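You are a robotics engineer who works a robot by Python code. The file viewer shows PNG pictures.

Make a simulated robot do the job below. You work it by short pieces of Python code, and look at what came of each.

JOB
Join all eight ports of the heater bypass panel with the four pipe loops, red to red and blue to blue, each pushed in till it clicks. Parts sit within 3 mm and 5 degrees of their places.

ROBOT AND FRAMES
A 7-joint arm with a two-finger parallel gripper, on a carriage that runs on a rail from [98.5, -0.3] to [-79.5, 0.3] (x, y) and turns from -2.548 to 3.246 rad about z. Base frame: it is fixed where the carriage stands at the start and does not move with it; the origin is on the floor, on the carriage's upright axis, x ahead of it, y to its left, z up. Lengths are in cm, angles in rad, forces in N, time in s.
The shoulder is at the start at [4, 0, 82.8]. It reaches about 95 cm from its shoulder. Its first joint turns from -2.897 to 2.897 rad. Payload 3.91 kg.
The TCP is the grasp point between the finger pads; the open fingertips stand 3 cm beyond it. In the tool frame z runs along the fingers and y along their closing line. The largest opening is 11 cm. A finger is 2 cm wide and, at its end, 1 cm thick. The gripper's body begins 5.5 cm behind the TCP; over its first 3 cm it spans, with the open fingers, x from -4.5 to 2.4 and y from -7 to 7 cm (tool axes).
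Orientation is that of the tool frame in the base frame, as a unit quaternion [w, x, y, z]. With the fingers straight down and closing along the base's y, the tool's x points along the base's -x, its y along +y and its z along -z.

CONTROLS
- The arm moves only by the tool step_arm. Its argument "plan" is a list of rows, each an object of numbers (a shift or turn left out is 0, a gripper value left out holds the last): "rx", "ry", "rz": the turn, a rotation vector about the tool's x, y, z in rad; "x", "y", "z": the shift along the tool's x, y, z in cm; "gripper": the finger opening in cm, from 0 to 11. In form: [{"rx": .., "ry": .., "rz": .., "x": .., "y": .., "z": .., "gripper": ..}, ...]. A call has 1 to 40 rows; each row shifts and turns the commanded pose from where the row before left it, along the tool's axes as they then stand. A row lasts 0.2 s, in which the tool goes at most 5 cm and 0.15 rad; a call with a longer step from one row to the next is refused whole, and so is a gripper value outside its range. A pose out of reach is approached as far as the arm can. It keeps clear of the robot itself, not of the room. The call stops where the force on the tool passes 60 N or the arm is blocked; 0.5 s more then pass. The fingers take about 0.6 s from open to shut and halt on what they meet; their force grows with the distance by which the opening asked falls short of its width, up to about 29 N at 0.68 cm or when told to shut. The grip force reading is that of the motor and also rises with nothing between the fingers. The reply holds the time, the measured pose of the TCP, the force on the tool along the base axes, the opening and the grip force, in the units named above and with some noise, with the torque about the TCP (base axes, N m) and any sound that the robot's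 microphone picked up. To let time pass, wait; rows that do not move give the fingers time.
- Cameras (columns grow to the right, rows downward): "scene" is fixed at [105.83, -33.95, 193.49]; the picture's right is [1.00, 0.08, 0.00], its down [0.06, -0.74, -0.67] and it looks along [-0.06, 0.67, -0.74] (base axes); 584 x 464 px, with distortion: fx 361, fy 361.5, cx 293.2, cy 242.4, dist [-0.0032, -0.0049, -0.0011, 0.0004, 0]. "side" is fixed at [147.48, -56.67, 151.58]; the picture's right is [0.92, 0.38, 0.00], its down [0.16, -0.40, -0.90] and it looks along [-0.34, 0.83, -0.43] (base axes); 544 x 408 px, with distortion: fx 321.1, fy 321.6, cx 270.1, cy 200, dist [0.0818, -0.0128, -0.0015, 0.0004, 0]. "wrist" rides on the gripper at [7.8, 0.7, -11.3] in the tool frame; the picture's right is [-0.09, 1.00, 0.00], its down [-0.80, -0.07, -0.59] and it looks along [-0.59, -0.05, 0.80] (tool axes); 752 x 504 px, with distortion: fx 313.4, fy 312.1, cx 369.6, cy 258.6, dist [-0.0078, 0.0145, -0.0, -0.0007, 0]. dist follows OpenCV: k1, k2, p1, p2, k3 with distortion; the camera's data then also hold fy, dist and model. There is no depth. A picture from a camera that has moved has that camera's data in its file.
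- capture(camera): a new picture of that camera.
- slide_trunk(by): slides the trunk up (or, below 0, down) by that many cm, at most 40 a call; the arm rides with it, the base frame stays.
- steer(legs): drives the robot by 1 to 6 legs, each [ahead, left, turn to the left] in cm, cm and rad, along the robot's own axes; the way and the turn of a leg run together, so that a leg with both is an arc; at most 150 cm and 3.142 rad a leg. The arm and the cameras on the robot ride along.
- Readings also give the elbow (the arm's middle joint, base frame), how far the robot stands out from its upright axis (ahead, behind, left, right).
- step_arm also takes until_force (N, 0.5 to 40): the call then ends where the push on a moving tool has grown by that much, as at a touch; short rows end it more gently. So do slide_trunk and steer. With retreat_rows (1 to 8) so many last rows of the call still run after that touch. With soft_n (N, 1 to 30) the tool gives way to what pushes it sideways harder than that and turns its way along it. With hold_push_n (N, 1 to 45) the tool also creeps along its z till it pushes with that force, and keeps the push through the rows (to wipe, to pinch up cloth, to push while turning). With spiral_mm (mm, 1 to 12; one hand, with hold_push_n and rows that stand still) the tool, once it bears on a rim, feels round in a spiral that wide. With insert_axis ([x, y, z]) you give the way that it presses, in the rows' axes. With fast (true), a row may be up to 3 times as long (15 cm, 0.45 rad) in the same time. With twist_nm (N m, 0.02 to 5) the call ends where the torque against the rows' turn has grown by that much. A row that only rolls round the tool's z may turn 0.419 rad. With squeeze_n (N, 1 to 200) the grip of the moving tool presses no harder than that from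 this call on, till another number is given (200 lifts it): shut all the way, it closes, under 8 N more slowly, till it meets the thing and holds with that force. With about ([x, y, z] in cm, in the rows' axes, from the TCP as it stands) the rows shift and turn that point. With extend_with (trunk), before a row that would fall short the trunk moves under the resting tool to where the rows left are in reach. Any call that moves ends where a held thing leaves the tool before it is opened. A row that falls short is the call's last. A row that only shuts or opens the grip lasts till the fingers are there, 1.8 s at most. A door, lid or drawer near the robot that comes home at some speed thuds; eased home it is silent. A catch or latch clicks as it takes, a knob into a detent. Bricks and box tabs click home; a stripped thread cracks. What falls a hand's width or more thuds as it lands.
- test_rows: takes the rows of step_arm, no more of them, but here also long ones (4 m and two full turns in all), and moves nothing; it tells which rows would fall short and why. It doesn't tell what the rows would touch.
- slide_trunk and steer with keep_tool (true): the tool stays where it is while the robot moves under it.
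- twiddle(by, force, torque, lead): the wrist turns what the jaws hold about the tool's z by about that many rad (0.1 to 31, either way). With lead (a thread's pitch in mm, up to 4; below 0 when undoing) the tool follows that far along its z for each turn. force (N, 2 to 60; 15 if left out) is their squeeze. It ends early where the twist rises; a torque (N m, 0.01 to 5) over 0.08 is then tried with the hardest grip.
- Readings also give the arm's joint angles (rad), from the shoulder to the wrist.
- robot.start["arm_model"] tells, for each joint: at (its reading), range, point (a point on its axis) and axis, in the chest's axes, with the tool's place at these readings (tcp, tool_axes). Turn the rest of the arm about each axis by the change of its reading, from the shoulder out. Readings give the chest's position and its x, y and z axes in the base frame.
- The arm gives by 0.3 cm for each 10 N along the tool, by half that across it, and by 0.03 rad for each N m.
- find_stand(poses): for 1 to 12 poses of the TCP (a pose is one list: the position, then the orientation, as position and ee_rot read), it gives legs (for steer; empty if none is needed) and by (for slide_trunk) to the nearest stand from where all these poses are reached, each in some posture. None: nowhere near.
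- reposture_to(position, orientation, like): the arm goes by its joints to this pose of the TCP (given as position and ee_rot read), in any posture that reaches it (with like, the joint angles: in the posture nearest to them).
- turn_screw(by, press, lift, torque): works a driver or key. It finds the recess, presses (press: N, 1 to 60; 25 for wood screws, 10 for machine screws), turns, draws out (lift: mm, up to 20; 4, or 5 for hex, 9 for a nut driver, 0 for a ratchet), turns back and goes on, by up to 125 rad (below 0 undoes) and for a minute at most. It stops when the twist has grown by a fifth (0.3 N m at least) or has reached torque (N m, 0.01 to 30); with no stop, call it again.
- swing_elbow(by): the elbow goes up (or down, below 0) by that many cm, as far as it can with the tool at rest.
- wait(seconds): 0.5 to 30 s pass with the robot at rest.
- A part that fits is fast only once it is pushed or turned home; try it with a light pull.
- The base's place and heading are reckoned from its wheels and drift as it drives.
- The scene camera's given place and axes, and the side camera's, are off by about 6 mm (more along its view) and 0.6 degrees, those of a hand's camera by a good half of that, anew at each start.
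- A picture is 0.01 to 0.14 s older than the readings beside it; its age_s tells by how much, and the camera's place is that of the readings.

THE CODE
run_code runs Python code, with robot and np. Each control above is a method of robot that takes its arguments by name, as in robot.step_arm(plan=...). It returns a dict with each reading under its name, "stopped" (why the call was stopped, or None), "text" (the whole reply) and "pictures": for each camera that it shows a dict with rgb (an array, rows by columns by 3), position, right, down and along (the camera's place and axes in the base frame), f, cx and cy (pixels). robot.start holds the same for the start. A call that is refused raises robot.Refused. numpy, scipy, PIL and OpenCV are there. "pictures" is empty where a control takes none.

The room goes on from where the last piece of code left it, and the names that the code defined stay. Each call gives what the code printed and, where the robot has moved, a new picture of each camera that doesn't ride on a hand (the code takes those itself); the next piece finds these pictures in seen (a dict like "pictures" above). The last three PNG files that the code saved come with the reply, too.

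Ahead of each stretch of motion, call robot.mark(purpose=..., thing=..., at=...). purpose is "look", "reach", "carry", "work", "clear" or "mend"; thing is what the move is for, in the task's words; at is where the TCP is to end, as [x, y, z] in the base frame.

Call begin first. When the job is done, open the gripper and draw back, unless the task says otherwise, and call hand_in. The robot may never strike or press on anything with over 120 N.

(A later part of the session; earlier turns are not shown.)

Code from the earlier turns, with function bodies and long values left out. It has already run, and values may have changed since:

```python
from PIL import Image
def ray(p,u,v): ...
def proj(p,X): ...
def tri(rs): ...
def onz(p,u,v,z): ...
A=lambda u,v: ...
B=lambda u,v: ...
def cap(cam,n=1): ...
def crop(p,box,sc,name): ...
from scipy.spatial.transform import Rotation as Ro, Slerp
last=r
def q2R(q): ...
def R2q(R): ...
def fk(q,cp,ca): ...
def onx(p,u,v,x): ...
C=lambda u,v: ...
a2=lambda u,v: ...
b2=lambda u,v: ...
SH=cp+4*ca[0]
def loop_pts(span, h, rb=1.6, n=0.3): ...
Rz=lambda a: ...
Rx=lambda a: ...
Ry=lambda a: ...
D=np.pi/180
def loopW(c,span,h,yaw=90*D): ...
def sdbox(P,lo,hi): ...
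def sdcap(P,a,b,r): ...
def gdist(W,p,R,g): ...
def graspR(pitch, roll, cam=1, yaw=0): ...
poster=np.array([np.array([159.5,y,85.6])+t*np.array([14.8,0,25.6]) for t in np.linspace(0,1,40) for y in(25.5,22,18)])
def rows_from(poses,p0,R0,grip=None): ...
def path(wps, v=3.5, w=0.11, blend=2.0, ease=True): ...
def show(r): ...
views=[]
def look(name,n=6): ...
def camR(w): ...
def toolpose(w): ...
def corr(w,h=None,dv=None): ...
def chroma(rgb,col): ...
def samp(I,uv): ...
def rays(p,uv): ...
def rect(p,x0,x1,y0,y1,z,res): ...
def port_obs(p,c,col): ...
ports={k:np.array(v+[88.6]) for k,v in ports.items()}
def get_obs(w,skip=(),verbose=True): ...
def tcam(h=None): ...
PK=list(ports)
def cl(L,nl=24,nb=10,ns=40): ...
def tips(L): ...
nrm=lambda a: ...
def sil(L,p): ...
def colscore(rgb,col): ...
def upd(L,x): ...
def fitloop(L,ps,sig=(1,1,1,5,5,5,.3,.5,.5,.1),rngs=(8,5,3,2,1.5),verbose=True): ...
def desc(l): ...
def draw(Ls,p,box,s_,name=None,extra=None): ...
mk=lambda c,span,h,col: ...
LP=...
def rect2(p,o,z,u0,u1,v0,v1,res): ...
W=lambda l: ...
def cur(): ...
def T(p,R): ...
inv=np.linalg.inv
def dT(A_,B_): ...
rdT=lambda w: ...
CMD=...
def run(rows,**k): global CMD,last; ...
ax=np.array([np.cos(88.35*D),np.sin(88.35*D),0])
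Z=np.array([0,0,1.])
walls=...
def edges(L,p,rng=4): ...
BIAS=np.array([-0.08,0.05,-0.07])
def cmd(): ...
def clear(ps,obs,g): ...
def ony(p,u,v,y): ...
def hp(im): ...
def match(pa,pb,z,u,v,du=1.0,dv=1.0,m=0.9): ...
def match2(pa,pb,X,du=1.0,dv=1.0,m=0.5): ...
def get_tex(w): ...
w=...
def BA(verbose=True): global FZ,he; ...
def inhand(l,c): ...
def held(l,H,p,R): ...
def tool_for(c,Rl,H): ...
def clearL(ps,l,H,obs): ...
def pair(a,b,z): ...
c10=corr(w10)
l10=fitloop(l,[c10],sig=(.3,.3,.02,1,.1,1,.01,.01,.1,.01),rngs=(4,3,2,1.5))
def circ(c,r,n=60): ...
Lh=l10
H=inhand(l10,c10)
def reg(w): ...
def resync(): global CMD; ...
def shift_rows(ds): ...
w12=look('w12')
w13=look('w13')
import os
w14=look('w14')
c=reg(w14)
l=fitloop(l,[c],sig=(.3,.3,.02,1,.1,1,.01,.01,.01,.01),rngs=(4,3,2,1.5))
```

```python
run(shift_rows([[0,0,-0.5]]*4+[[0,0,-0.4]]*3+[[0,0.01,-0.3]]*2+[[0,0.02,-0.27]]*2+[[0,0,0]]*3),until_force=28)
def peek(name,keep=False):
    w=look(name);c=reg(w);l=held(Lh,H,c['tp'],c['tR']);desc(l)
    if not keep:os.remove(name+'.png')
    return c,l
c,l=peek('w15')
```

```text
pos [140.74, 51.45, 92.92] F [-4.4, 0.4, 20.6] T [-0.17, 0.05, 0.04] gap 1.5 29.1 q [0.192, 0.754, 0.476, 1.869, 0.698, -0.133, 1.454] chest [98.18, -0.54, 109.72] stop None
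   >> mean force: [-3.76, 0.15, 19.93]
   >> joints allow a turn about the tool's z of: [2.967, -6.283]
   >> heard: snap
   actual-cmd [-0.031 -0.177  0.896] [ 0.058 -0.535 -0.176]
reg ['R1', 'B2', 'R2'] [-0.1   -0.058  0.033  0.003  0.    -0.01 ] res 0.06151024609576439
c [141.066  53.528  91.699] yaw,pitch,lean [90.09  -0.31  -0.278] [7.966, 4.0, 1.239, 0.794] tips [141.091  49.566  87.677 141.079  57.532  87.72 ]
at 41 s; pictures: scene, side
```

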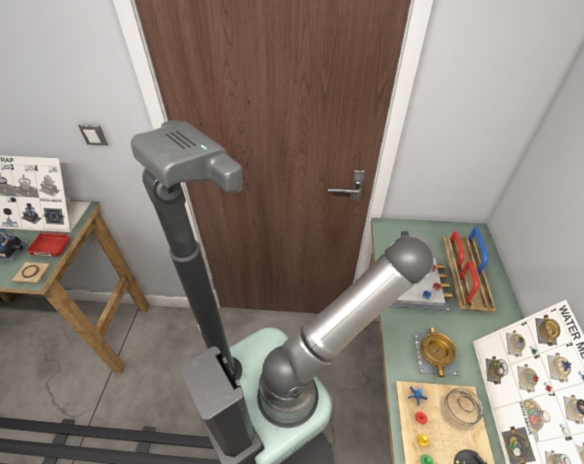

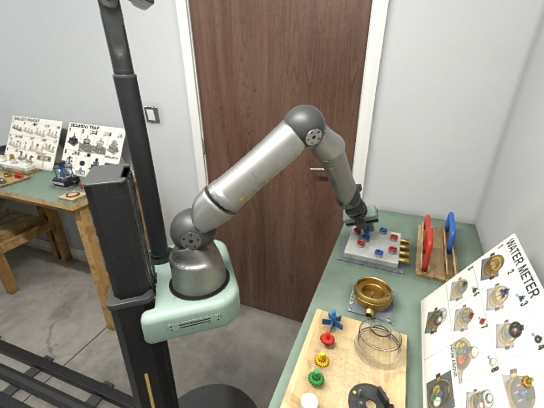

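```python
robot.mark(purpose="work",thing="short blue pipe loop (light pull)",at=[140.7,51.35,93.1])
run(shift_rows([[-0.03,-0.02,0.4],[-0.02,-0.02,0.3],[-0.01,-0.01,0.18],[0,0,0],[0,0,0],[0,0,0]]))
c,l=peek('w16')
```

```text
pos [140.74, 51.46, 92.92] F [-0.5, 0.0, -0.5] T [0.06, -0.17, 0.0] gap 1.5 29.1 q [0.19, 0.75, 0.475, 1.871, 0.702, -0.131, 1.454] chest [98.39, -0.38, 109.74] stop None
   >> mean force: [-1.4, 0.64, -0.41]
   >> joints allow a turn about the tool's z of: [2.967, -6.283]
   actual-cmd [ 0.103 -0.01   0.067] [-0.029 -0.423 -0.087]
reg ['R1', 'B2', 'R2'] [-0.081 -0.094 -0.029 -0.01   0.021 -0.042] res 0.07475802596309222
c [141.071  53.536  91.697] yaw,pitch,lean [90.088 -0.177 -0.205] [7.966, 4.0, 1.239, 0.794] tips [141.092  49.565  87.685 141.079  57.531  87.71 ]
at 42 s; pictures: scene, side
```

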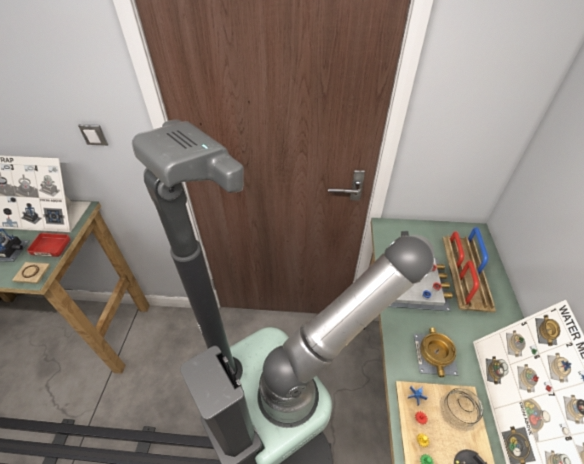

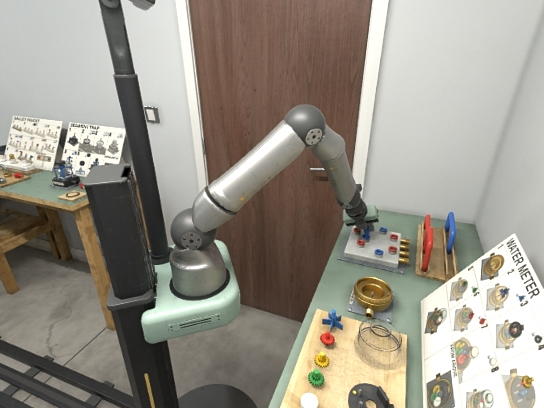

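```python
run(shift_rows([[-0.02,0,0.14],[-0.02,0,0.13],[0,0,0],[0,0,0],[0,0,0]]))
c,l=peek('w17')
```

```text
pos [140.74, 51.46, 92.93] F [1.3, 3.2, -7.2] T [0.02, -0.16, 0.0] gap 1.5 29.1 q [0.19, 0.749, 0.475, 1.873, 0.703, -0.129, 1.454] chest [98.43, -0.33, 109.74] stop None
   >> mean force: [1.03, 2.84, -8.13]
   >> joints allow a turn about the tool's z of: [2.967, -6.283]
   actual-cmd [ 0.146 -0.013 -0.199] [-0.082 -0.346 -0.104]
reg ['R1', 'B2', 'R2'] [-0.056 -0.076 -0.024  0.001  0.019  0.015] res 0.07449854130746303
c [141.065  53.539  91.697] yaw,pitch,lean [90.041 -0.14  -0.185] [7.966, 4.0, 1.239, 0.794] tips [141.081  49.566  87.687 141.075  57.532  87.707]
at 43 s; pictures: scene, side
```

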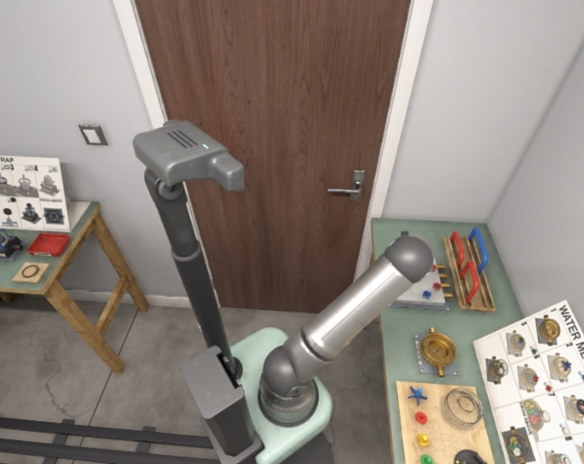

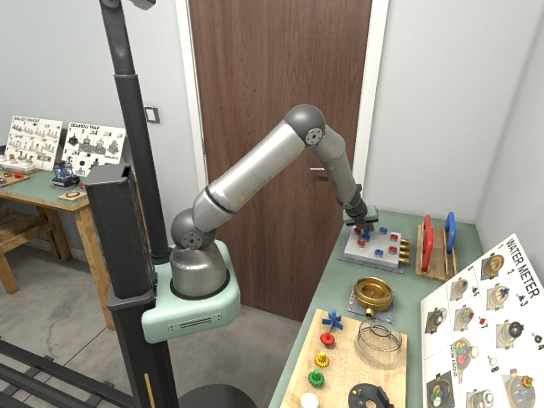

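```python
VW={w['name']:w for w in views};CV=lambda *n:[corr(VW['w%d'%i]) for i in n]
LP['blueB']=dict(Lh);LP['blueB']['c'],LP['blueB']['R']=pair('B3','B1',91.7)
for k,sp,vs in(('redA',13.0,(1,2,3,5,7,10,12,14)),('blueA',16.0,(1,2,3,5,7,8,10,14)),('redB',10.5,(7,8,10,11,14))):
    l=dict(LP[k]);l.update(c=l['c']+[-0.03,0,0.35],span=sp,r=0.8,rb=2.0,zmin=88.1,R=Rz(88.35*D));l['h']=l['c'][2]-86.04
    print(k);LP[k]=fitloop(l,CV(*vs),sig=(.3,.3,.3,2,.2,2,.02,.01,.2,.02),rngs=(6,4,3,2,1.5))
walls[:,2]+=0.45;poster[:,2]+=0.4
draw([LP[k] for k in('redA','blueA','redB')],CV(10)[0],(490,0,752,410),3,'a.png')
def obs_all(): return [(W(LP[k]),.8) for k in('blueB','redA','blueA','redB')]+[(poster,0),(walls,0),(np.vstack([circ(ports[k]+0.3*Z,1.4) for k in ports]),0)]
def ik_reach(p,R):return np.linalg.norm(p-20.5*R[:,2]-SH).round(1)
for pi,ro in((22,25),(15,30),(25,22),(28,20)):
    Rg=graspR(pi*D,ro*D,1,-1.65*D);pg=LP['redA']['c']-1.9*Rg[:,2]
    Hh=inv(T(pg,Rg))@T(LP['redA']['c'],Rz(88.35*D));pe,Re=tool_for(*pair('R2','R1',93.85),Hh)
    print(pi,ro,ik_reach(pg,Rg),ik_reach(pg+4*Z,Rg),ik_reach(pe,Re),clear([(pg,Rg)],obs_all(),3.5),clear([(pe,Re)],obs_all(),3.0))
```

```text
redA
c [160.902  62.86   92.296] yaw,pitch,lean [88.242 -0.006  0.365] [13.015, 6.283, 1.741, 0.785] tips [160.662  56.358  86.012 161.061  69.366  86.014]
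    n [139, 151, 33, 45, 41, 158, 120, 165] rms 0.29 sig [0.01 0.01 0.01 0.2  0.09 0.09 0.02 0.01 0.03 0.  ]
blueA
c [168.012  62.128  94.441] yaw,pitch,lean [88.592 -0.142 -1.097] [16.005, 8.457, 1.862, 0.777] tips [167.977  54.145  85.965 168.371  70.145  86.005]
    n [26, 122, 38, 29, 49, 49, 112, 130] rms 0.26 sig [0.01 0.01 0.01 0.16 0.07 0.08 0.02 0.01 0.03 0.  ]
redB
c [160.424  45.779  96.512] yaw,pitch,lean [88.188  0.01  -0.663] [10.515, 10.494, 1.836, 0.776] tips [160.38   40.519  86.019 160.712  51.028  86.018]
    n [25, 8, 157, 164, 149] rms 0.25 sig [0.01 0.01 0.01 0.48 0.09 0.17 0.01 0.01 0.02 0.  ]
22 25 72.8 73.0 66.2 [12.08  0.95  3.66  4.77 28.53  1.87  7.27] [ 0.51 12.28 17.18  8.54 22.69 12.69  2.73]
15 30 73.5 73.7 62.9 [11.44  0.95  3.56  5.81 30.97  1.72  7.39] [ 0.52 13.47 18.18  9.57 23.02 13.35  2.54]
25 22 72.9 73.0 67.7 [12.45  0.95  3.57  4.35 27.28  1.99  7.32] [ 0.56 11.76 16.66  8.11 22.85 12.43  2.81]
28 20 72.7 72.9 69.1 [12.66  0.95  3.47  3.92 26.14  2.06  7.25] [ 0.62 11.27 16.08  7.62 22.71 12.11  2.86]
at 43 s; pictures: a.png
```

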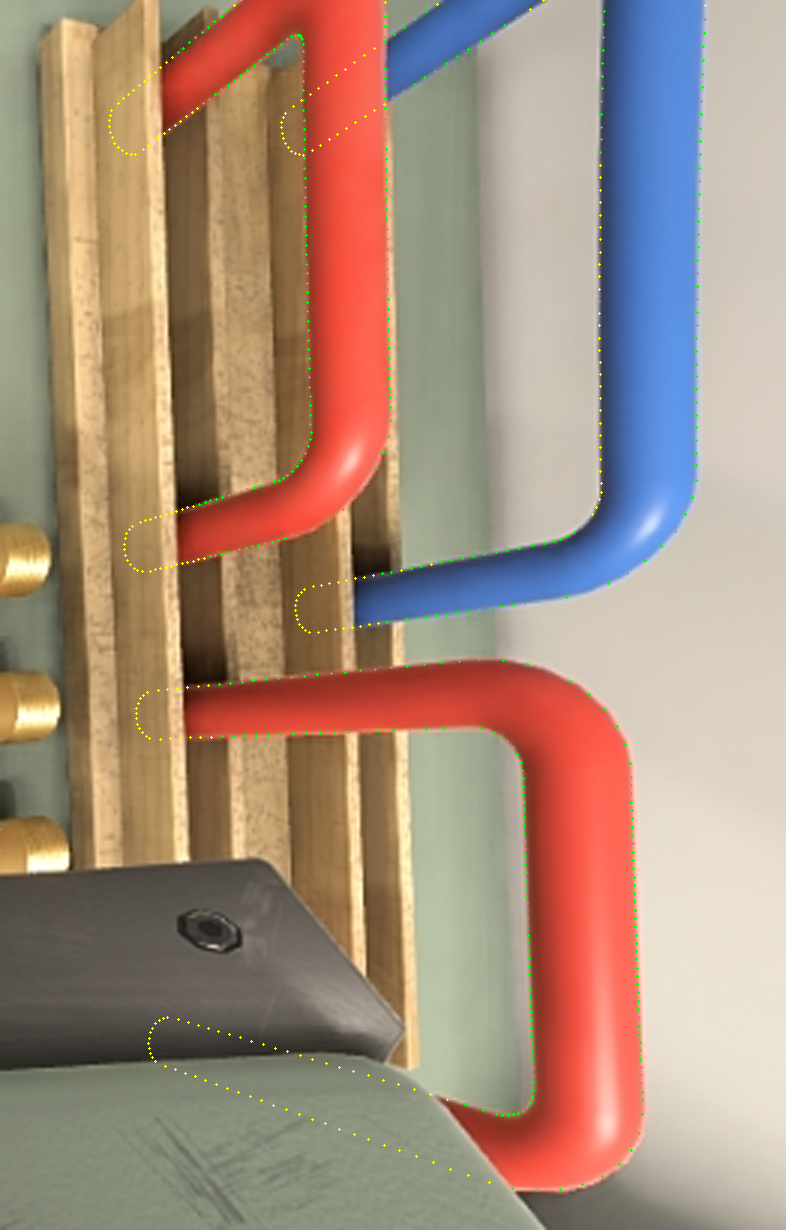

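```python
for k,h in(('redA',6.3),('blueA',8.4),('redB',10.5)):LP[k].update(h=h,rb=1.8,r=0.79)
Rg=graspR(22*D,25*D,1,-1.7*D);pg=LP['redA']['c']-1.9*Rg[:,2]
BIAS=np.array([-0.05,0.0,0.0])
robot.mark(purpose="clear",thing="short blue pipe loop",at=[float(x) for x in CMD[:3,3]-4*CMD[:3,2]])
run(shift_rows([[0.02,0.02,-0.27]])+[dict(gripper=3.5)])
p0,R0=cmd();sl=Slerp([0,1],Ro.from_matrix([R0,Rg]));S=lambda t:sl(t).as_matrix()
wps=[(p0,R0),(p0-3.5*R0[:,2],R0),(p0-4*R0[:,2]+[3,1.5,2.5],S(0.2)),(pg-7*Rg[:,2]+[-2,0,0],Rg),(pg-4.5*Rg[:,2],Rg),(pg,Rg)]
c=clear(path(wps,v=0.4,w=0.11*.4/3,blend=1.5),obs_all(),3.5);rows=rows_from(path(wps,v=3,blend=1.5),p0,R0);t=robot.test_rows(plan=rows)['text'];print(c,len(rows),t)
assert c.min()>0.5 and 'every row' in t
robot.mark(purpose="reach",thing="low red pipe loop",at=[float(x) for x in pg])
run(rows)
used=set(PK);w=look('w18');c18=reg(w);used={'B1','B3'};print(c18['tp']-pg)
l18=fitloop(LP['redA'],[c18],sig=(.3,.3,.02,1,.1,1,.01,.01,.05,.01),rngs=(6,4,3,2,1.5));print(c18['tR'].T@(l18['c']-c18['tp']))
```

```text
pos [140.59, 51.33, 92.98] F [-0.4, -0.1, -0.2] T [-0.03, 0.01, -0.02] gap 3.51 0.0 q [0.192, 0.749, 0.475, 1.873, 0.702, -0.131, 1.454] chest [98.4, -0.38, 109.75] stop None
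   >> joints allow a turn about the tool's z of: [2.967, -6.283]
   actual-cmd [-0.016 -0.101  0.077] [-0.054 -0.424 -0.156]
[ 0.88  0.95  3.66  4.76 27.43  1.87  0.16] 13 every row is in reach
Traceback (most recent call last):
  File "code38", line 10, in <module>
    assert c.min()>0.5 and 'every row' in t
           ^^^^^^^^^^^^^^^^^^^^^^^^^^^^^^^^
AssertionError
at 44 s; pictures: scene, side
```

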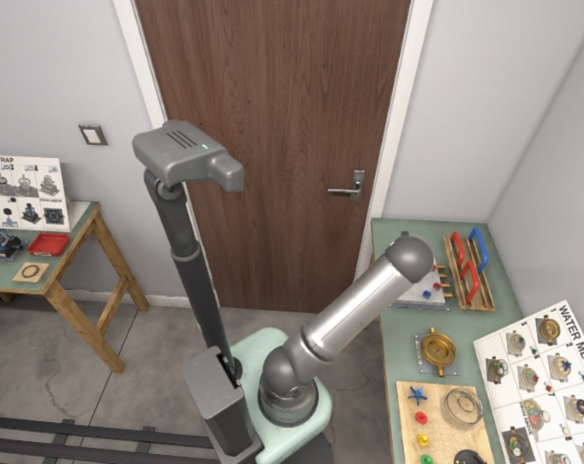

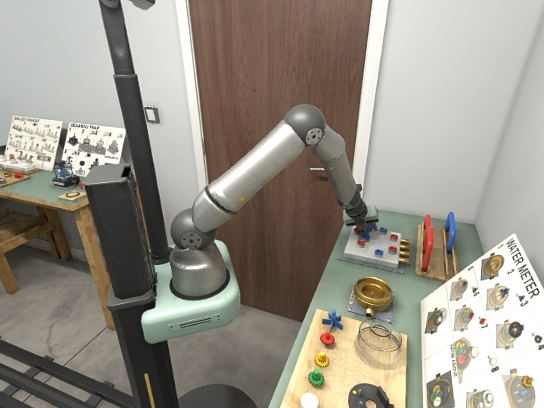

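```python
def path2(wps,v=3.5,w=0.12,blend=1.5,a0=2.6,a1=3.6):
    fine=path(wps,v=0.05,w=w*0.05/v,blend=blend,ease=False);L=len(fine)*0.05
    for n in range(1,200):
        prof=np.array([min(1,(j+.7)/a0,(n-1-j+.7)/a1) for j in range(n)])
        if prof.sum()*v>=L:break
    idx=np.clip(np.round(np.cumsum(prof)/prof.sum()*len(fine)).astype(int)-1,0,len(fine)-1)
    return [fine[i] for i in idx],fine[::8]
ps,fine=path2(wps);print([clear([f],obs_all(),3.5)[-1] for f in fine[:5]])
c=clear(fine[3:],obs_all(),3.5);rows=rows_from(ps,p0,R0);print(c,len(rows))
assert c.min()>0.5
robot.mark(purpose="reach",thing="low red pipe loop",at=[float(x) for x in pg])
run(rows)
used=set(PK);w=look('w18');c18=reg(w);used={'B1','B3'};print(c18['tp']-pg)
l18=fitloop(LP['redA'],[c18],sig=(.3,.3,.02,1,.1,1,.01,.01,.05,.01),rngs=(6,4,3,2,1.5));print(c18['tR'].T@(l18['c']-c18['tp']))
```

```text
[np.float64(0.17), np.float64(1.03), np.float64(2.05), np.float64(2.78), np.float64(3.4)]
[ 0.9   0.95  3.7   4.88 27.8   2.75  2.78] 6
Traceback (most recent call last):
  File "code39", line 13, in <module>
    run(rows)
    ~~~^^^^^^
  File "code17", line 12, in run
    last=robot.step_arm(plan=rows,**k);show(last)
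Refused: row 2 steps farther than a row can; nothing moved
at 44 s; pictures: scene, side
```

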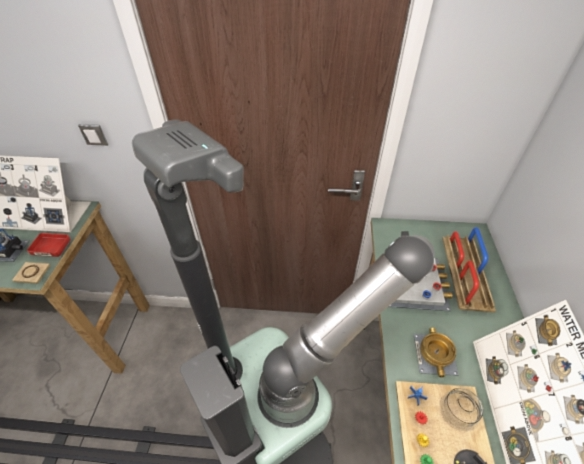

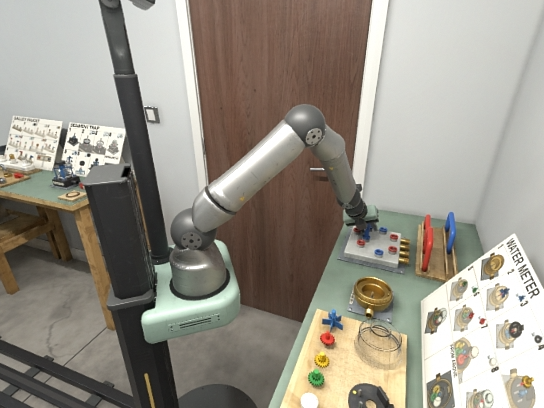

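```python
def path2(wps,v=3.5,w=0.12,blend=1.5,a0=2.6,a1=3.6):
    P=[];Q=[]
    for (pa,Ra),(pb,Rb) in zip(wps[:-1],wps[1:]):
        pa=np.array(pa,float);pb=np.array(pb,float);rv=Ro.from_matrix(Ra.T@Rb).as_rotvec()
        n=max(2,int(max(np.linalg.norm(pb-pa),np.linalg.norm(rv)*v/w)/0.02));t=np.arange(n)/n
        P.append(pa+t[:,None]*(pb-pa));Q.append((Ro.from_matrix(Ra)*Ro.from_rotvec(t[:,None]*rv)).as_quat())
    P=np.vstack(P+[np.array(wps[-1][0],float)]);Q=np.vstack(Q+[Ro.from_matrix(wps[-1][1]).as_quat()])
    for i in range(1,len(Q)):
        if Q[i]@Q[i-1]<0:Q[i]=-Q[i]
    X=np.hstack([P,Q]);N=len(X);k=int(blend/0.02);cs=np.vstack([np.zeros(7),np.cumsum(X,0)])
    i=np.arange(N);kk=np.minimum(k,np.minimum(i,N-1-i));X=(cs[i+kk+1]-cs[i-kk])/(2*kk+1)[:,None]
    for n in range(1,100):
        prof=np.array([min(1,(j+.7)/a0,(n-1-j+.7)/a1) for j in range(n)])
        if prof.sum()*v>=N*0.02:break
    idx=np.round(np.cumsum(prof)/prof.sum()*(N-1)).astype(int)
    f=lambda Y:[(y[:3],Ro.from_quat(y[3:]).as_matrix()) for y in Y]
    return f(X[idx]),f(X[::20])
ps,fine=path2(wps)
c=clear(fine[3:],obs_all(),3.5);rows=rows_from(ps,p0,R0);print(c,len(rows))
assert c.min()>0.5
run(rows)
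used=set(PK);w=look('w18');c18=reg(w);used={'B1','B3'};print(c18['tp']-pg)
l18=fitloop(LP['redA'],[c18],sig=(.3,.3,.02,1,.1,1,.01,.01,.05,.01),rngs=(6,4,3,2,1.5));print(c18['tR'].T@(l18['c']-c18['tp']))
```

```text
[ 0.88  0.95  3.67  4.77 27.51  2.02  0.84] 12
pos [160.23, 62.03, 94.16] F [0.8, 0.5, -0.2] T [-0.01, 0.03, 0.0] gap 3.51 0.1 q [-0.288, 1.292, -0.546, 0.616, 0.606, 0.749, 2.128] chest [98.39, -0.38, 109.74] stop None
   >> joints allow a turn about the tool's z of: [0.873, -5.585]
   actual-cmd [ 0.193 -0.254  0.217] [-0.226 -0.126 -0.088]
reg [] [0. 0. 0. 0. 0. 0.] res None
[ 0.169 -0.218  0.19 ]
c [160.943  62.846  92.296] yaw,pitch,lean [88.298 -0.009  0.37 ] [13.015, 6.3, 1.799, 0.79] tips [160.709  56.344  85.995 161.096  69.353  85.997]
    n [97] rms 0.21 sig [0.01 0.02 0.02 0.5  0.1  0.11 0.01 0.01 0.05 0.  ]
[ 0.15  -0.206  2.082]
at 47 s; pictures: scene, side, w18.png
```

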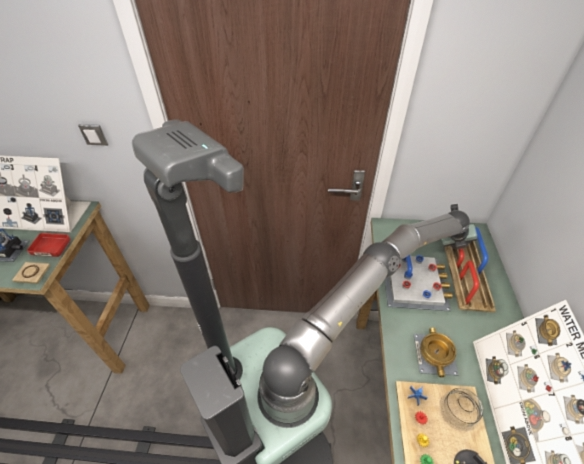

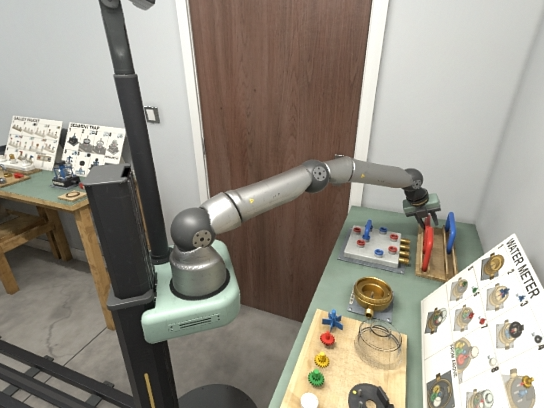

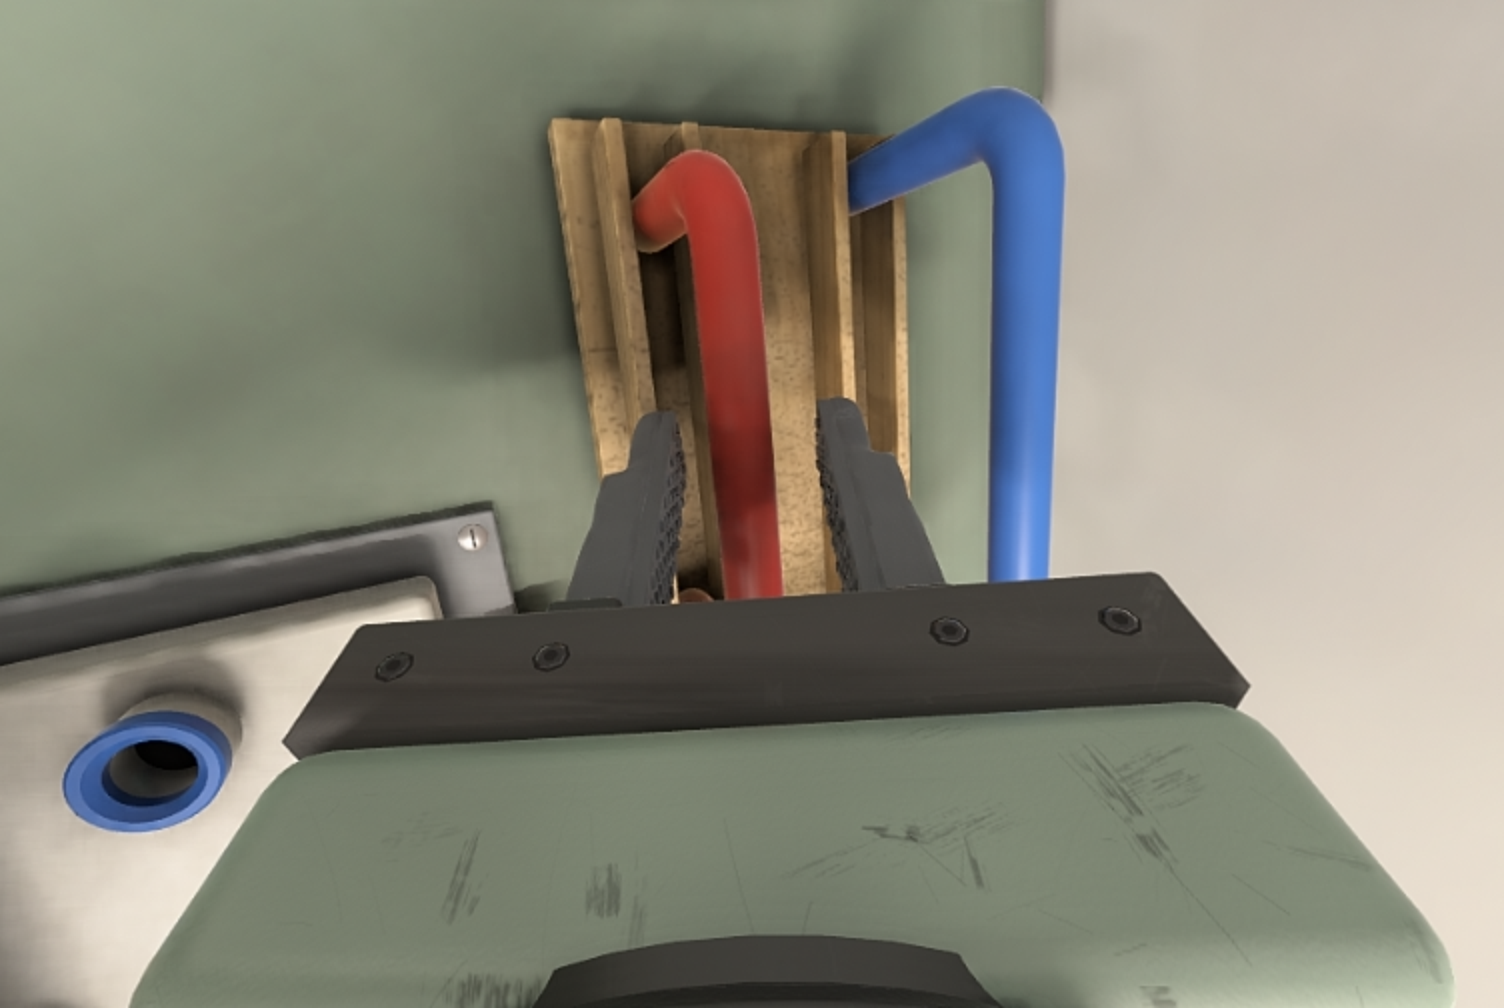

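```python
run([dict(x=0.15,y=-0.2,z=0.18,gripper=2.4),dict(gripper=0)])
used=set(PK);w=look('w19');c19=reg(w);used={'B1','B3'};os.remove('w19.png')
l19=fitloop(l18,[c19],sig=(.3,.3,.02,1,.1,1,.01,.01,.05,.01),rngs=(6,4,3,2,1.5));print(c19['tR'].T@(l19['c']-c19['tp']))
assert 1.3<last['finger_gap']<1.7
Lh=dict(l19,zmin=0);H=inhand(l19,c19)
resync();p0,R0=cmd()
ph,Rh=tool_for(*pair('R2','R1',96.8),H)
sl=Slerp([0,1],Ro.from_matrix([R0,Rh]));S=lambda t:sl(t).as_matrix()
wps=[(p0,R0),(p0+4.0*Z,R0),(p0+[-2.5,-0.5,7.5],S(0.12)),(ph+[3,1.5,4.3],S(0.9)),(ph+[0,0,2.8],Rh),(ph,Rh)]
ob=obs_all();del ob[1]
ps,fine=path2(wps,v=3.2,w=0.13);c=clear(fine,ob,1.5);c2=clearL(fine[9:],Lh,H,ob);rows=rows_from(ps,p0,R0);t=robot.test_rows(plan=rows)['text'];print(c,c2,len(rows),t)
assert min(c.min(),c2.min())>0.4 and 'every row' in t
robot.mark(purpose="carry",thing="low red pipe loop",at=[float(x) for x in ph-3*Z])
run(rows)
c20,l=peek('w20',True)
l20=fitloop(dict(l,h=6.1),[c20],sig=(.3,.3,.02,1,.1,1,.01,.01,.05,.01),rngs=(4,3,2,1.5))
print(tips(l)-[ports['R2'],ports['R1']],tips(l20)-[ports['R2'],ports['R1']])
ex=np.vstack([circ(ports[k]+0.25*Z,r_) for k in ports for r_ in(1.08,1.38)])
draw([l20,LP['blueB']],c20,(240,60,480,305),5,'a.png',extra=ex);
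```

```text
pos [160.18, 62.12, 93.9] F [1.4, -1.4, 2.9] T [-0.04, -0.15, 0.04] gap 1.45 29.2 q [-0.29, 1.295, -0.548, 0.614, 0.606, 0.744, 2.131] chest [98.4, -0.4, 109.75] stop None
   >> joints allow a turn about the tool's z of: [0.873, -5.585]
   actual-cmd [ 0.289 -0.376  0.31 ] [-0.264 -0.309 -0.125]
reg [] [0. 0. 0. 0. 0. 0.] res None
c [161.048  62.854  92.297] yaw,pitch,lean [88.98  -0.021  0.738] [13.015, 6.3, 1.793, 0.792] tips [160.852  56.352  85.995 161.083  69.365  85.999]
    n [95] rms 0.3 sig [0.01 0.02 0.02 0.54 0.1  0.12 0.01 0.01 0.05 0.  ]
[ 0.09  -0.024  1.983]
[ 3.28  3.86  4.7  23.51  2.26  6.06] [ 1.52  5.42  2.88 28.7   1.18  0.99] 17 every row is in reach
pos [144.47, 52.92, 98.25] F [-0.1, -0.6, -0.6] T [-0.02, 0.01, 0.04] gap 1.45 28.8 q [0.031, 0.925, 0.106, 1.164, 0.564, 1.133, 0.374] chest [98.4, -0.38, 109.74] stop None
   >> joints allow a turn about the tool's z of: [2.793, -4.014]
   actual-cmd [-0.249  0.187 -0.185] [ 0.261  0.305 -0.278]
reg ['R3', 'B4'] [ 0.035 -0.099 -0.008 -0.02  -0.006  0.056] res 0.0835488695238098
c [143.648  53.581  96.588] yaw,pitch,lean [179.536  -0.354  -0.189] [13.015, 6.3, 1.793, 0.792] tips [150.117  53.55   90.248 137.102  53.655  90.329]
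c [143.655  53.564  96.587] yaw,pitch,lean [178.692  -0.365   0.659] [13.015, 6.1, 1.798, 0.785] tips [150.12   53.346  90.446 137.109  53.643  90.529]
    n [109] rms 0.29 sig [0.02 0.01 0.02 0.29 0.1  0.14 0.01 0.01 0.04 0.  ]
[[-0.164  0.138  1.003]
 [-0.142  0.19   1.083]] [[-0.16  -0.066  1.2  ]
 [-0.135  0.178  1.283]]
at 51 s; pictures: scene, side, w20.png, a.png
```

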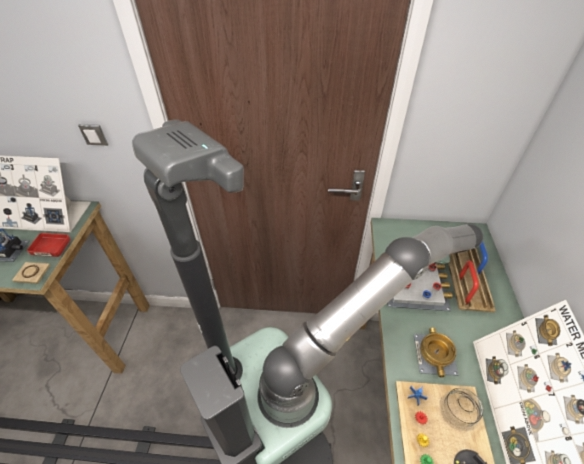

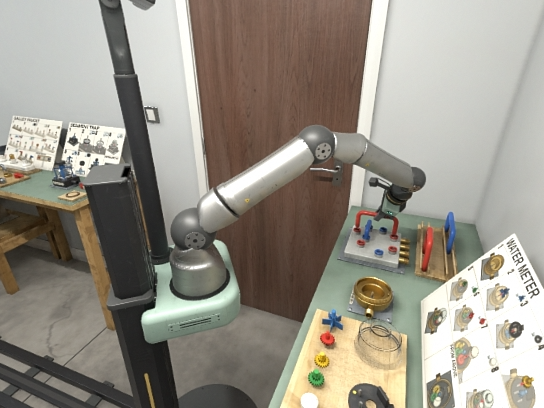

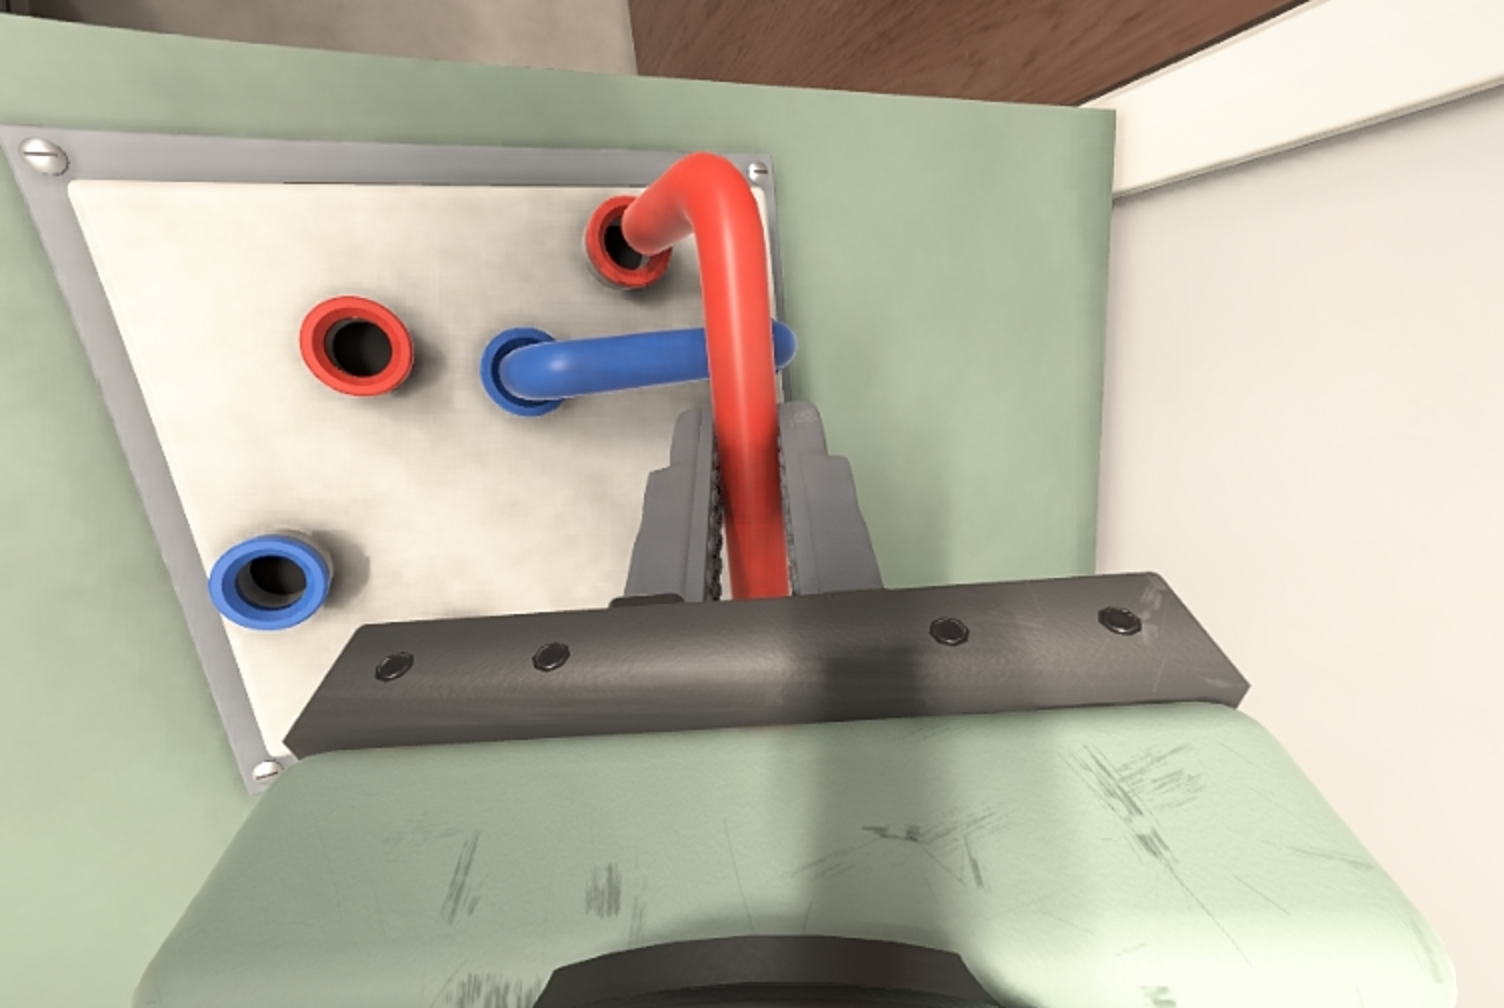

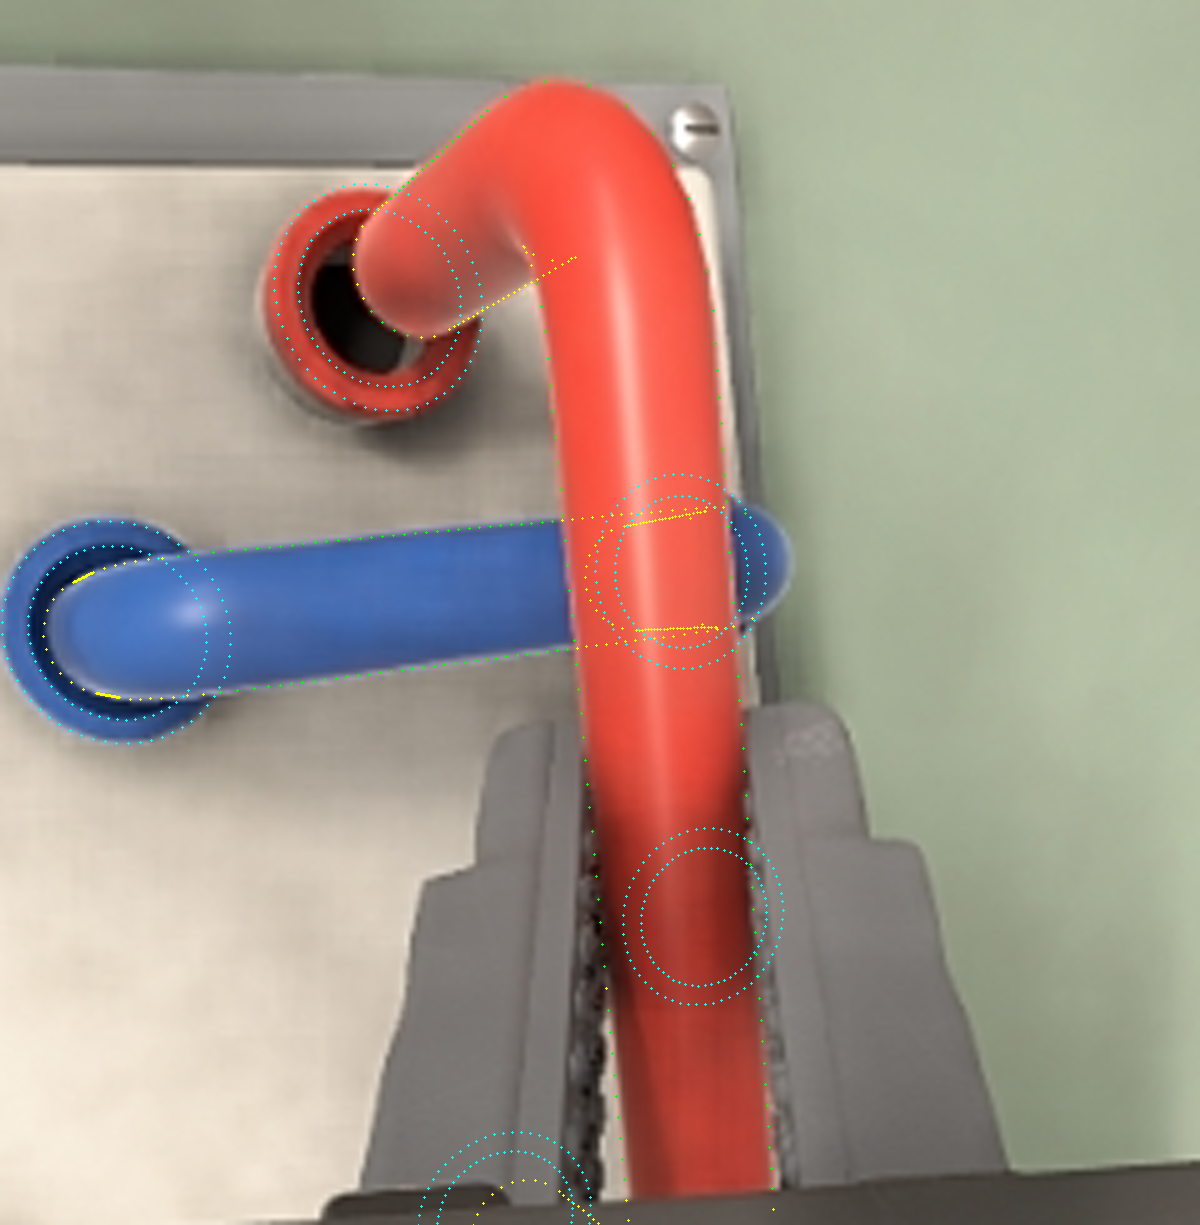

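```python
H=inhand(l20,c20);print('bar out of pad plane (deg)',H[1,0]/D,H[:3,3])
def square(l,c,k=0.7):
    # turn about the seen leg so that the bar lies along the pads
    e=l['R'][:,0]@c['tR'][:,1];a=-k*e/(l['R'][:,1]@c['tR'][:,1]);t=tips(l)[1]
    o=dict(l);o['R']=Rz(a)@l['R'];o['c']=t+Rz(a)@(l['c']-t);return o
Lh=square(l20,c20);desc(Lh);H=inhand(Lh,c20);print(H[1,0]/D)
def press(a,b,seat,c,over=0.8):
    p0,R0=c['tp'],c['tR'];z0=held(Lh,H,p0,R0)['c'][2]
    zs=[z0-0.1,z0-0.3]+list(np.linspace(z0-0.3,seat-over,11)[1:])
    ps=[tool_for(*pair(a,b,z),H) for z in zs]
    robot.mark(purpose="work",thing=THING,at=[float(x) for x in ps[-1][0]+over*Z])
    return run(rows_from(ps,p0,R0)+[dict(x=0)]*3,until_force=28)
THING="low red pipe loop";used={'B1','B3','R1','R2'}
press('R2','R1',93.8,c20)
c,l=peek('w21',True)
```

```text
bar out of pad plane (deg) 0.04546315345663772 [ 0.085 -0.04   1.974]
c [143.655  53.568  96.587] yaw,pitch,lean [178.727  -0.365   0.659] [13.015, 6.1, 1.798, 0.785] tips [150.121  53.354  90.446 137.109  53.643  90.529]
0.013455915018650887
pos [144.66, 52.69, 95.45] F [-1.2, 1.1, 16.4] T [0.01, 0.16, 0.0] gap 1.45 29.1 q [0.045, 0.967, 0.12, 1.169, 0.569, 1.096, 0.314] chest [98.32, -0.36, 109.76] stop None
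   >> mean force: [-0.69, 1.59, 16.54]
   >> joints allow a turn about the tool's z of: [2.793, -4.014]
   >> heard: snap
   actual-cmd [-0.198  0.234  0.62 ] [ 0.66   0.212 -0.074]
reg ['R3', 'B4'] [-0.044 -0.082  0.032 -0.026  0.012  0.021] res 0.04097096500220232
c [143.788  53.442  93.853] yaw,pitch,lean [179.994   0.11   -0.36 ] [13.015, 6.1, 1.798, 0.785] tips [150.307  53.479  87.765 137.292  53.481  87.74 ]
at 55 s; pictures: scene, side, w21.png
```

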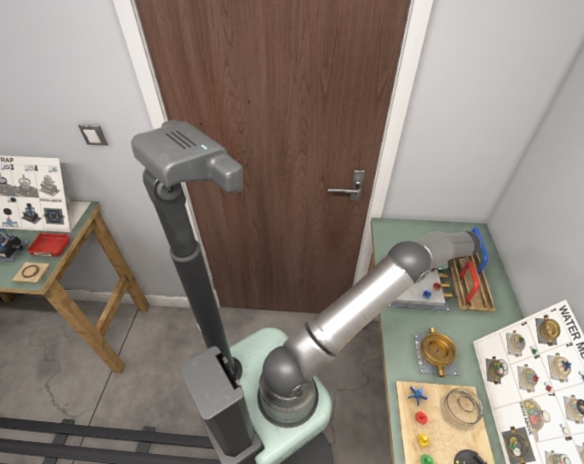

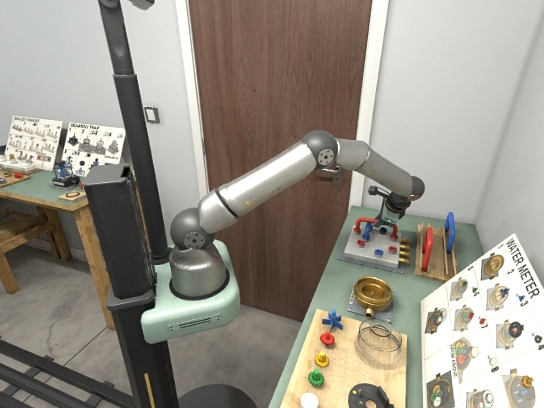

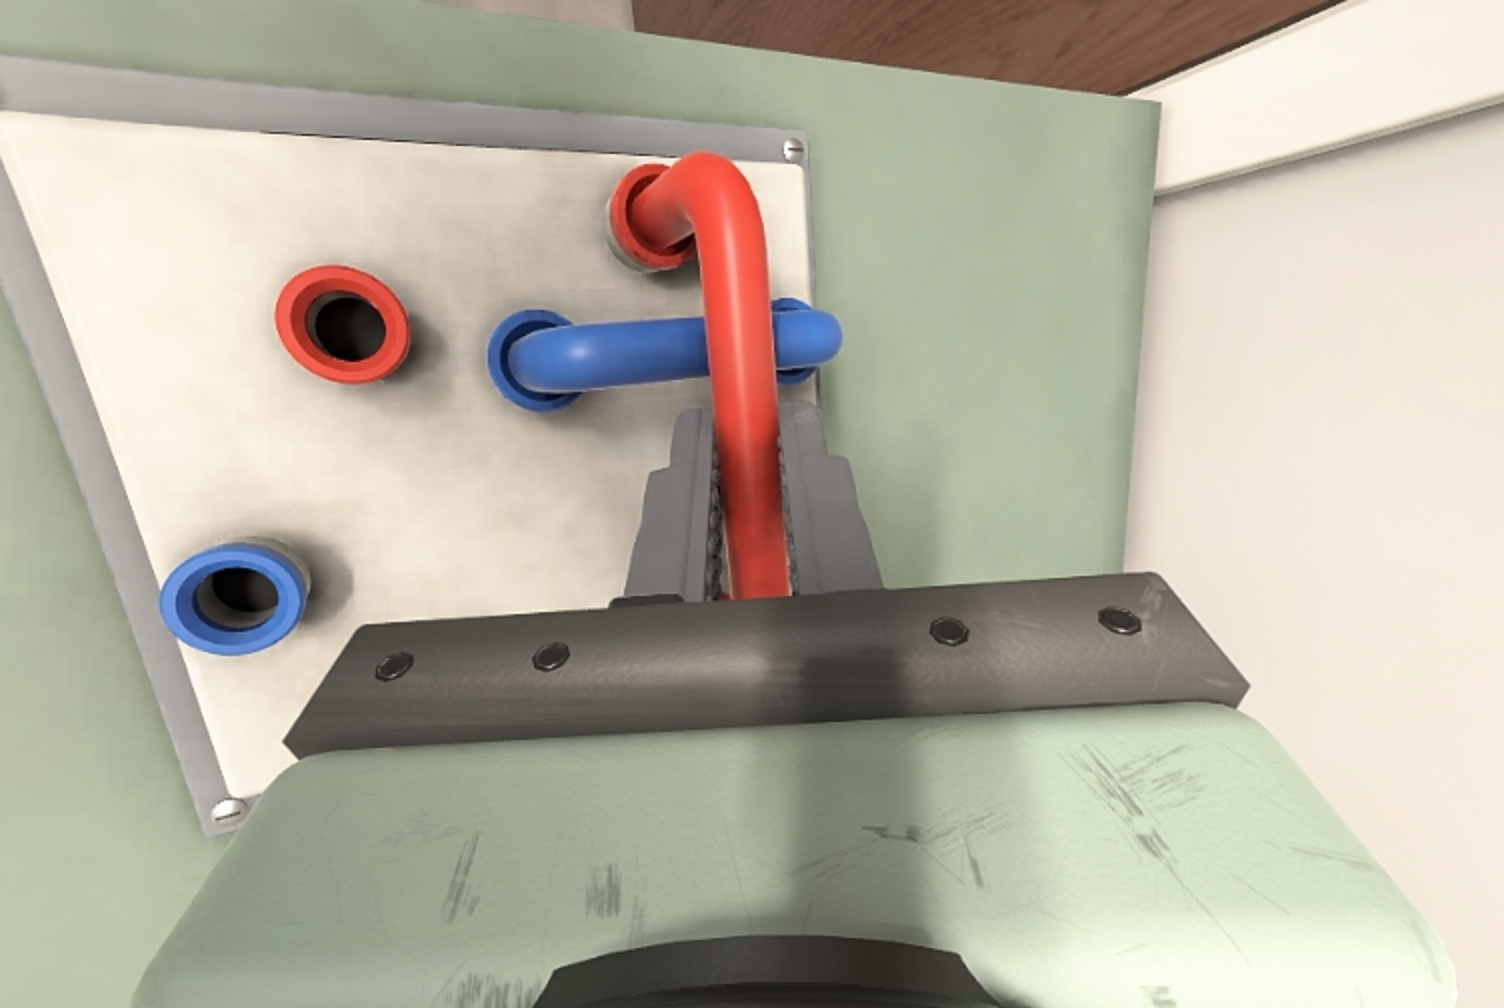

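```python
def pull(d):
    robot.mark(purpose="work",thing=THING+" (light pull)",at=[float(x) for x in np.array(last['position'])+0.2*Z])
    return run(shift_rows([[0,0,d*t] for t in(0.42,0.36,0.22)]+[[0,0,0]]*3))
pull(1.03);c,l=peek('w22')
```

```text
pos [144.65, 52.7, 95.46] F [0.4, 2.9, -7.2] T [0.21, 0.0, -0.02] gap 1.45 29.0 q [0.044, 0.962, 0.12, 1.176, 0.567, 1.094, 0.318] chest [98.37, -0.25, 109.79] stop None
   >> mean force: [0.98, 2.4, -6.05]
   >> joints allow a turn about the tool's z of: [2.793, -4.014]
   actual-cmd [-0.146  0.361 -0.341] [ 0.399  0.133 -0.027]
reg ['R3', 'B4'] [-0.014 -0.096  0.007 -0.016  0.01   0.072] res 0.09925930651465364
c [143.787  53.448  93.884] yaw,pitch,lean [179.957   0.182  -0.167] [13.015, 6.1, 1.798, 0.785] tips [150.314  53.461  87.805 137.299  53.471  87.764]
at 56 s; pictures: scene, side
```

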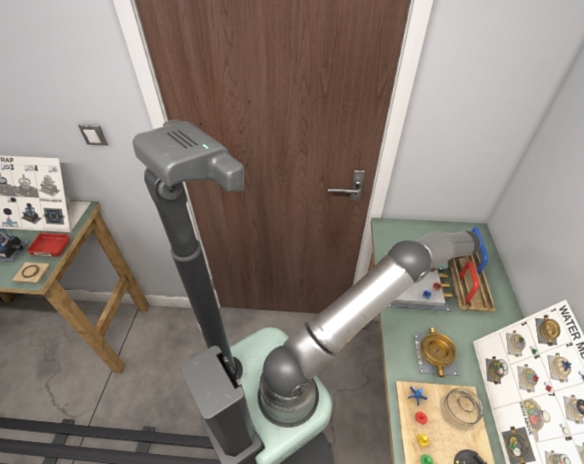

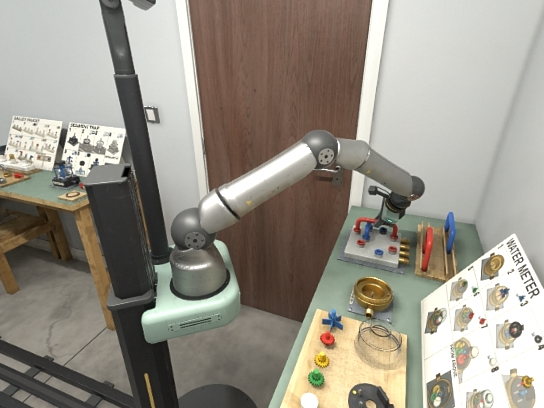

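```python
run(shift_rows([[0,0,0.11]]+[[0,0,0]]*3))
LP['redA']['c'],LP['redA']['R']=pair('R2','R1',93.85);LP['redA']['zmin']=89.8
for off in(0,-1):
  for pi,ro in((35,35),(38,30),(42,27),(45,25),(40,33)):
    Rg=graspR(pi*D,ro*D,1,-1.5*D);pg=LP['blueA']['c']+off*ax-1.9*Rg[:,2]
    Hh=inv(T(pg,Rg))@T(LP['blueA']['c'],Rz(88.5*D));pe,Re=tool_for(*pair('B4','B2',95.95),Hh)
    print(off,pi,ro,ik_reach(pg,Rg),ik_reach(pg+4*Z,Rg),ik_reach(pe,Re),clear([(pg-t*Rg[:,2],Rg) for t in range(7)],obs_all(),3.5),clear([(pe,Re)],obs_all(),3.5))
```

```text
pos [144.65, 52.71, 95.46] F [0.7, 2.1, -8.4] T [0.15, 0.0, -0.05] gap 1.45 28.8 q [0.044, 0.96, 0.119, 1.175, 0.565, 1.096, 0.319] chest [98.38, -0.24, 109.79] stop None
   >> mean force: [0.84, 2.3, -8.81]
   >> joints allow a turn about the tool's z of: [2.793, -4.014]
   actual-cmd [-0.143  0.363 -0.449] [ 0.312  0.121 -0.03 ]
0 35 35 73.1 73.2 48.4 [15.37  9.39  0.95  2.42 22.03  3.5  10.96] [ 2.97  1.88 18.52 10.21 24.37 12.73  4.17]
0 38 30 73.8 73.9 49.0 [16.37 10.12  0.95  2.57 20.56  3.65 11.42] [ 2.94  1.91 18.43 10.19 23.73 12.52  4.15]
0 42 27 74.0 74.1 49.2 [16.91 10.49  0.95  2.42 18.53  3.75 11.59] [ 2.92  1.95 18.37 10.19 23.09 12.4   4.16]
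0 45 25 74.1 74.2 49.3 [17.22 10.71  0.95  2.   16.9   3.83 11.67] [ 2.9   1.99 18.33 10.21 22.62 12.34  4.18]
0 40 33 73.0 73.1 48.2 [15.82  9.7   0.95  2.03 20.18  3.54 11.06] [ 2.96  1.89 18.44 10.19 23.61 12.64  4.15]
-1 35 35 72.5 72.6 47.7 [15.7   9.39  0.95  1.91 21.39  3.5  10.85] [ 3.04  2.88 18.82 10.18 23.73 12.71  4.32]
-1 38 30 73.1 73.2 48.3 [16.73 10.11  0.95  2.18 19.91  3.65 11.29] [ 3.08  2.89 18.73 10.16 23.08 12.5   4.28]
-1 42 27 73.4 73.4 48.5 [17.3  10.49  0.95  1.69 17.79  3.75 11.47] [ 3.11  2.92 18.66 10.17 22.44 12.38  4.27]
-1 45 25 73.5 73.6 48.6 [17.64 10.71  0.95  1.32 16.15  3.83 11.56] [ 3.13  2.95 18.62 10.18 21.99 12.32  4.27]
-1 40 33 72.4 72.4 47.5 [16.19  9.69  0.95  1.64 19.51  3.54 10.99] [ 3.06  2.88 18.74 10.16 22.97 12.62  4.27]
at 57 s; pictures: scene, side
```

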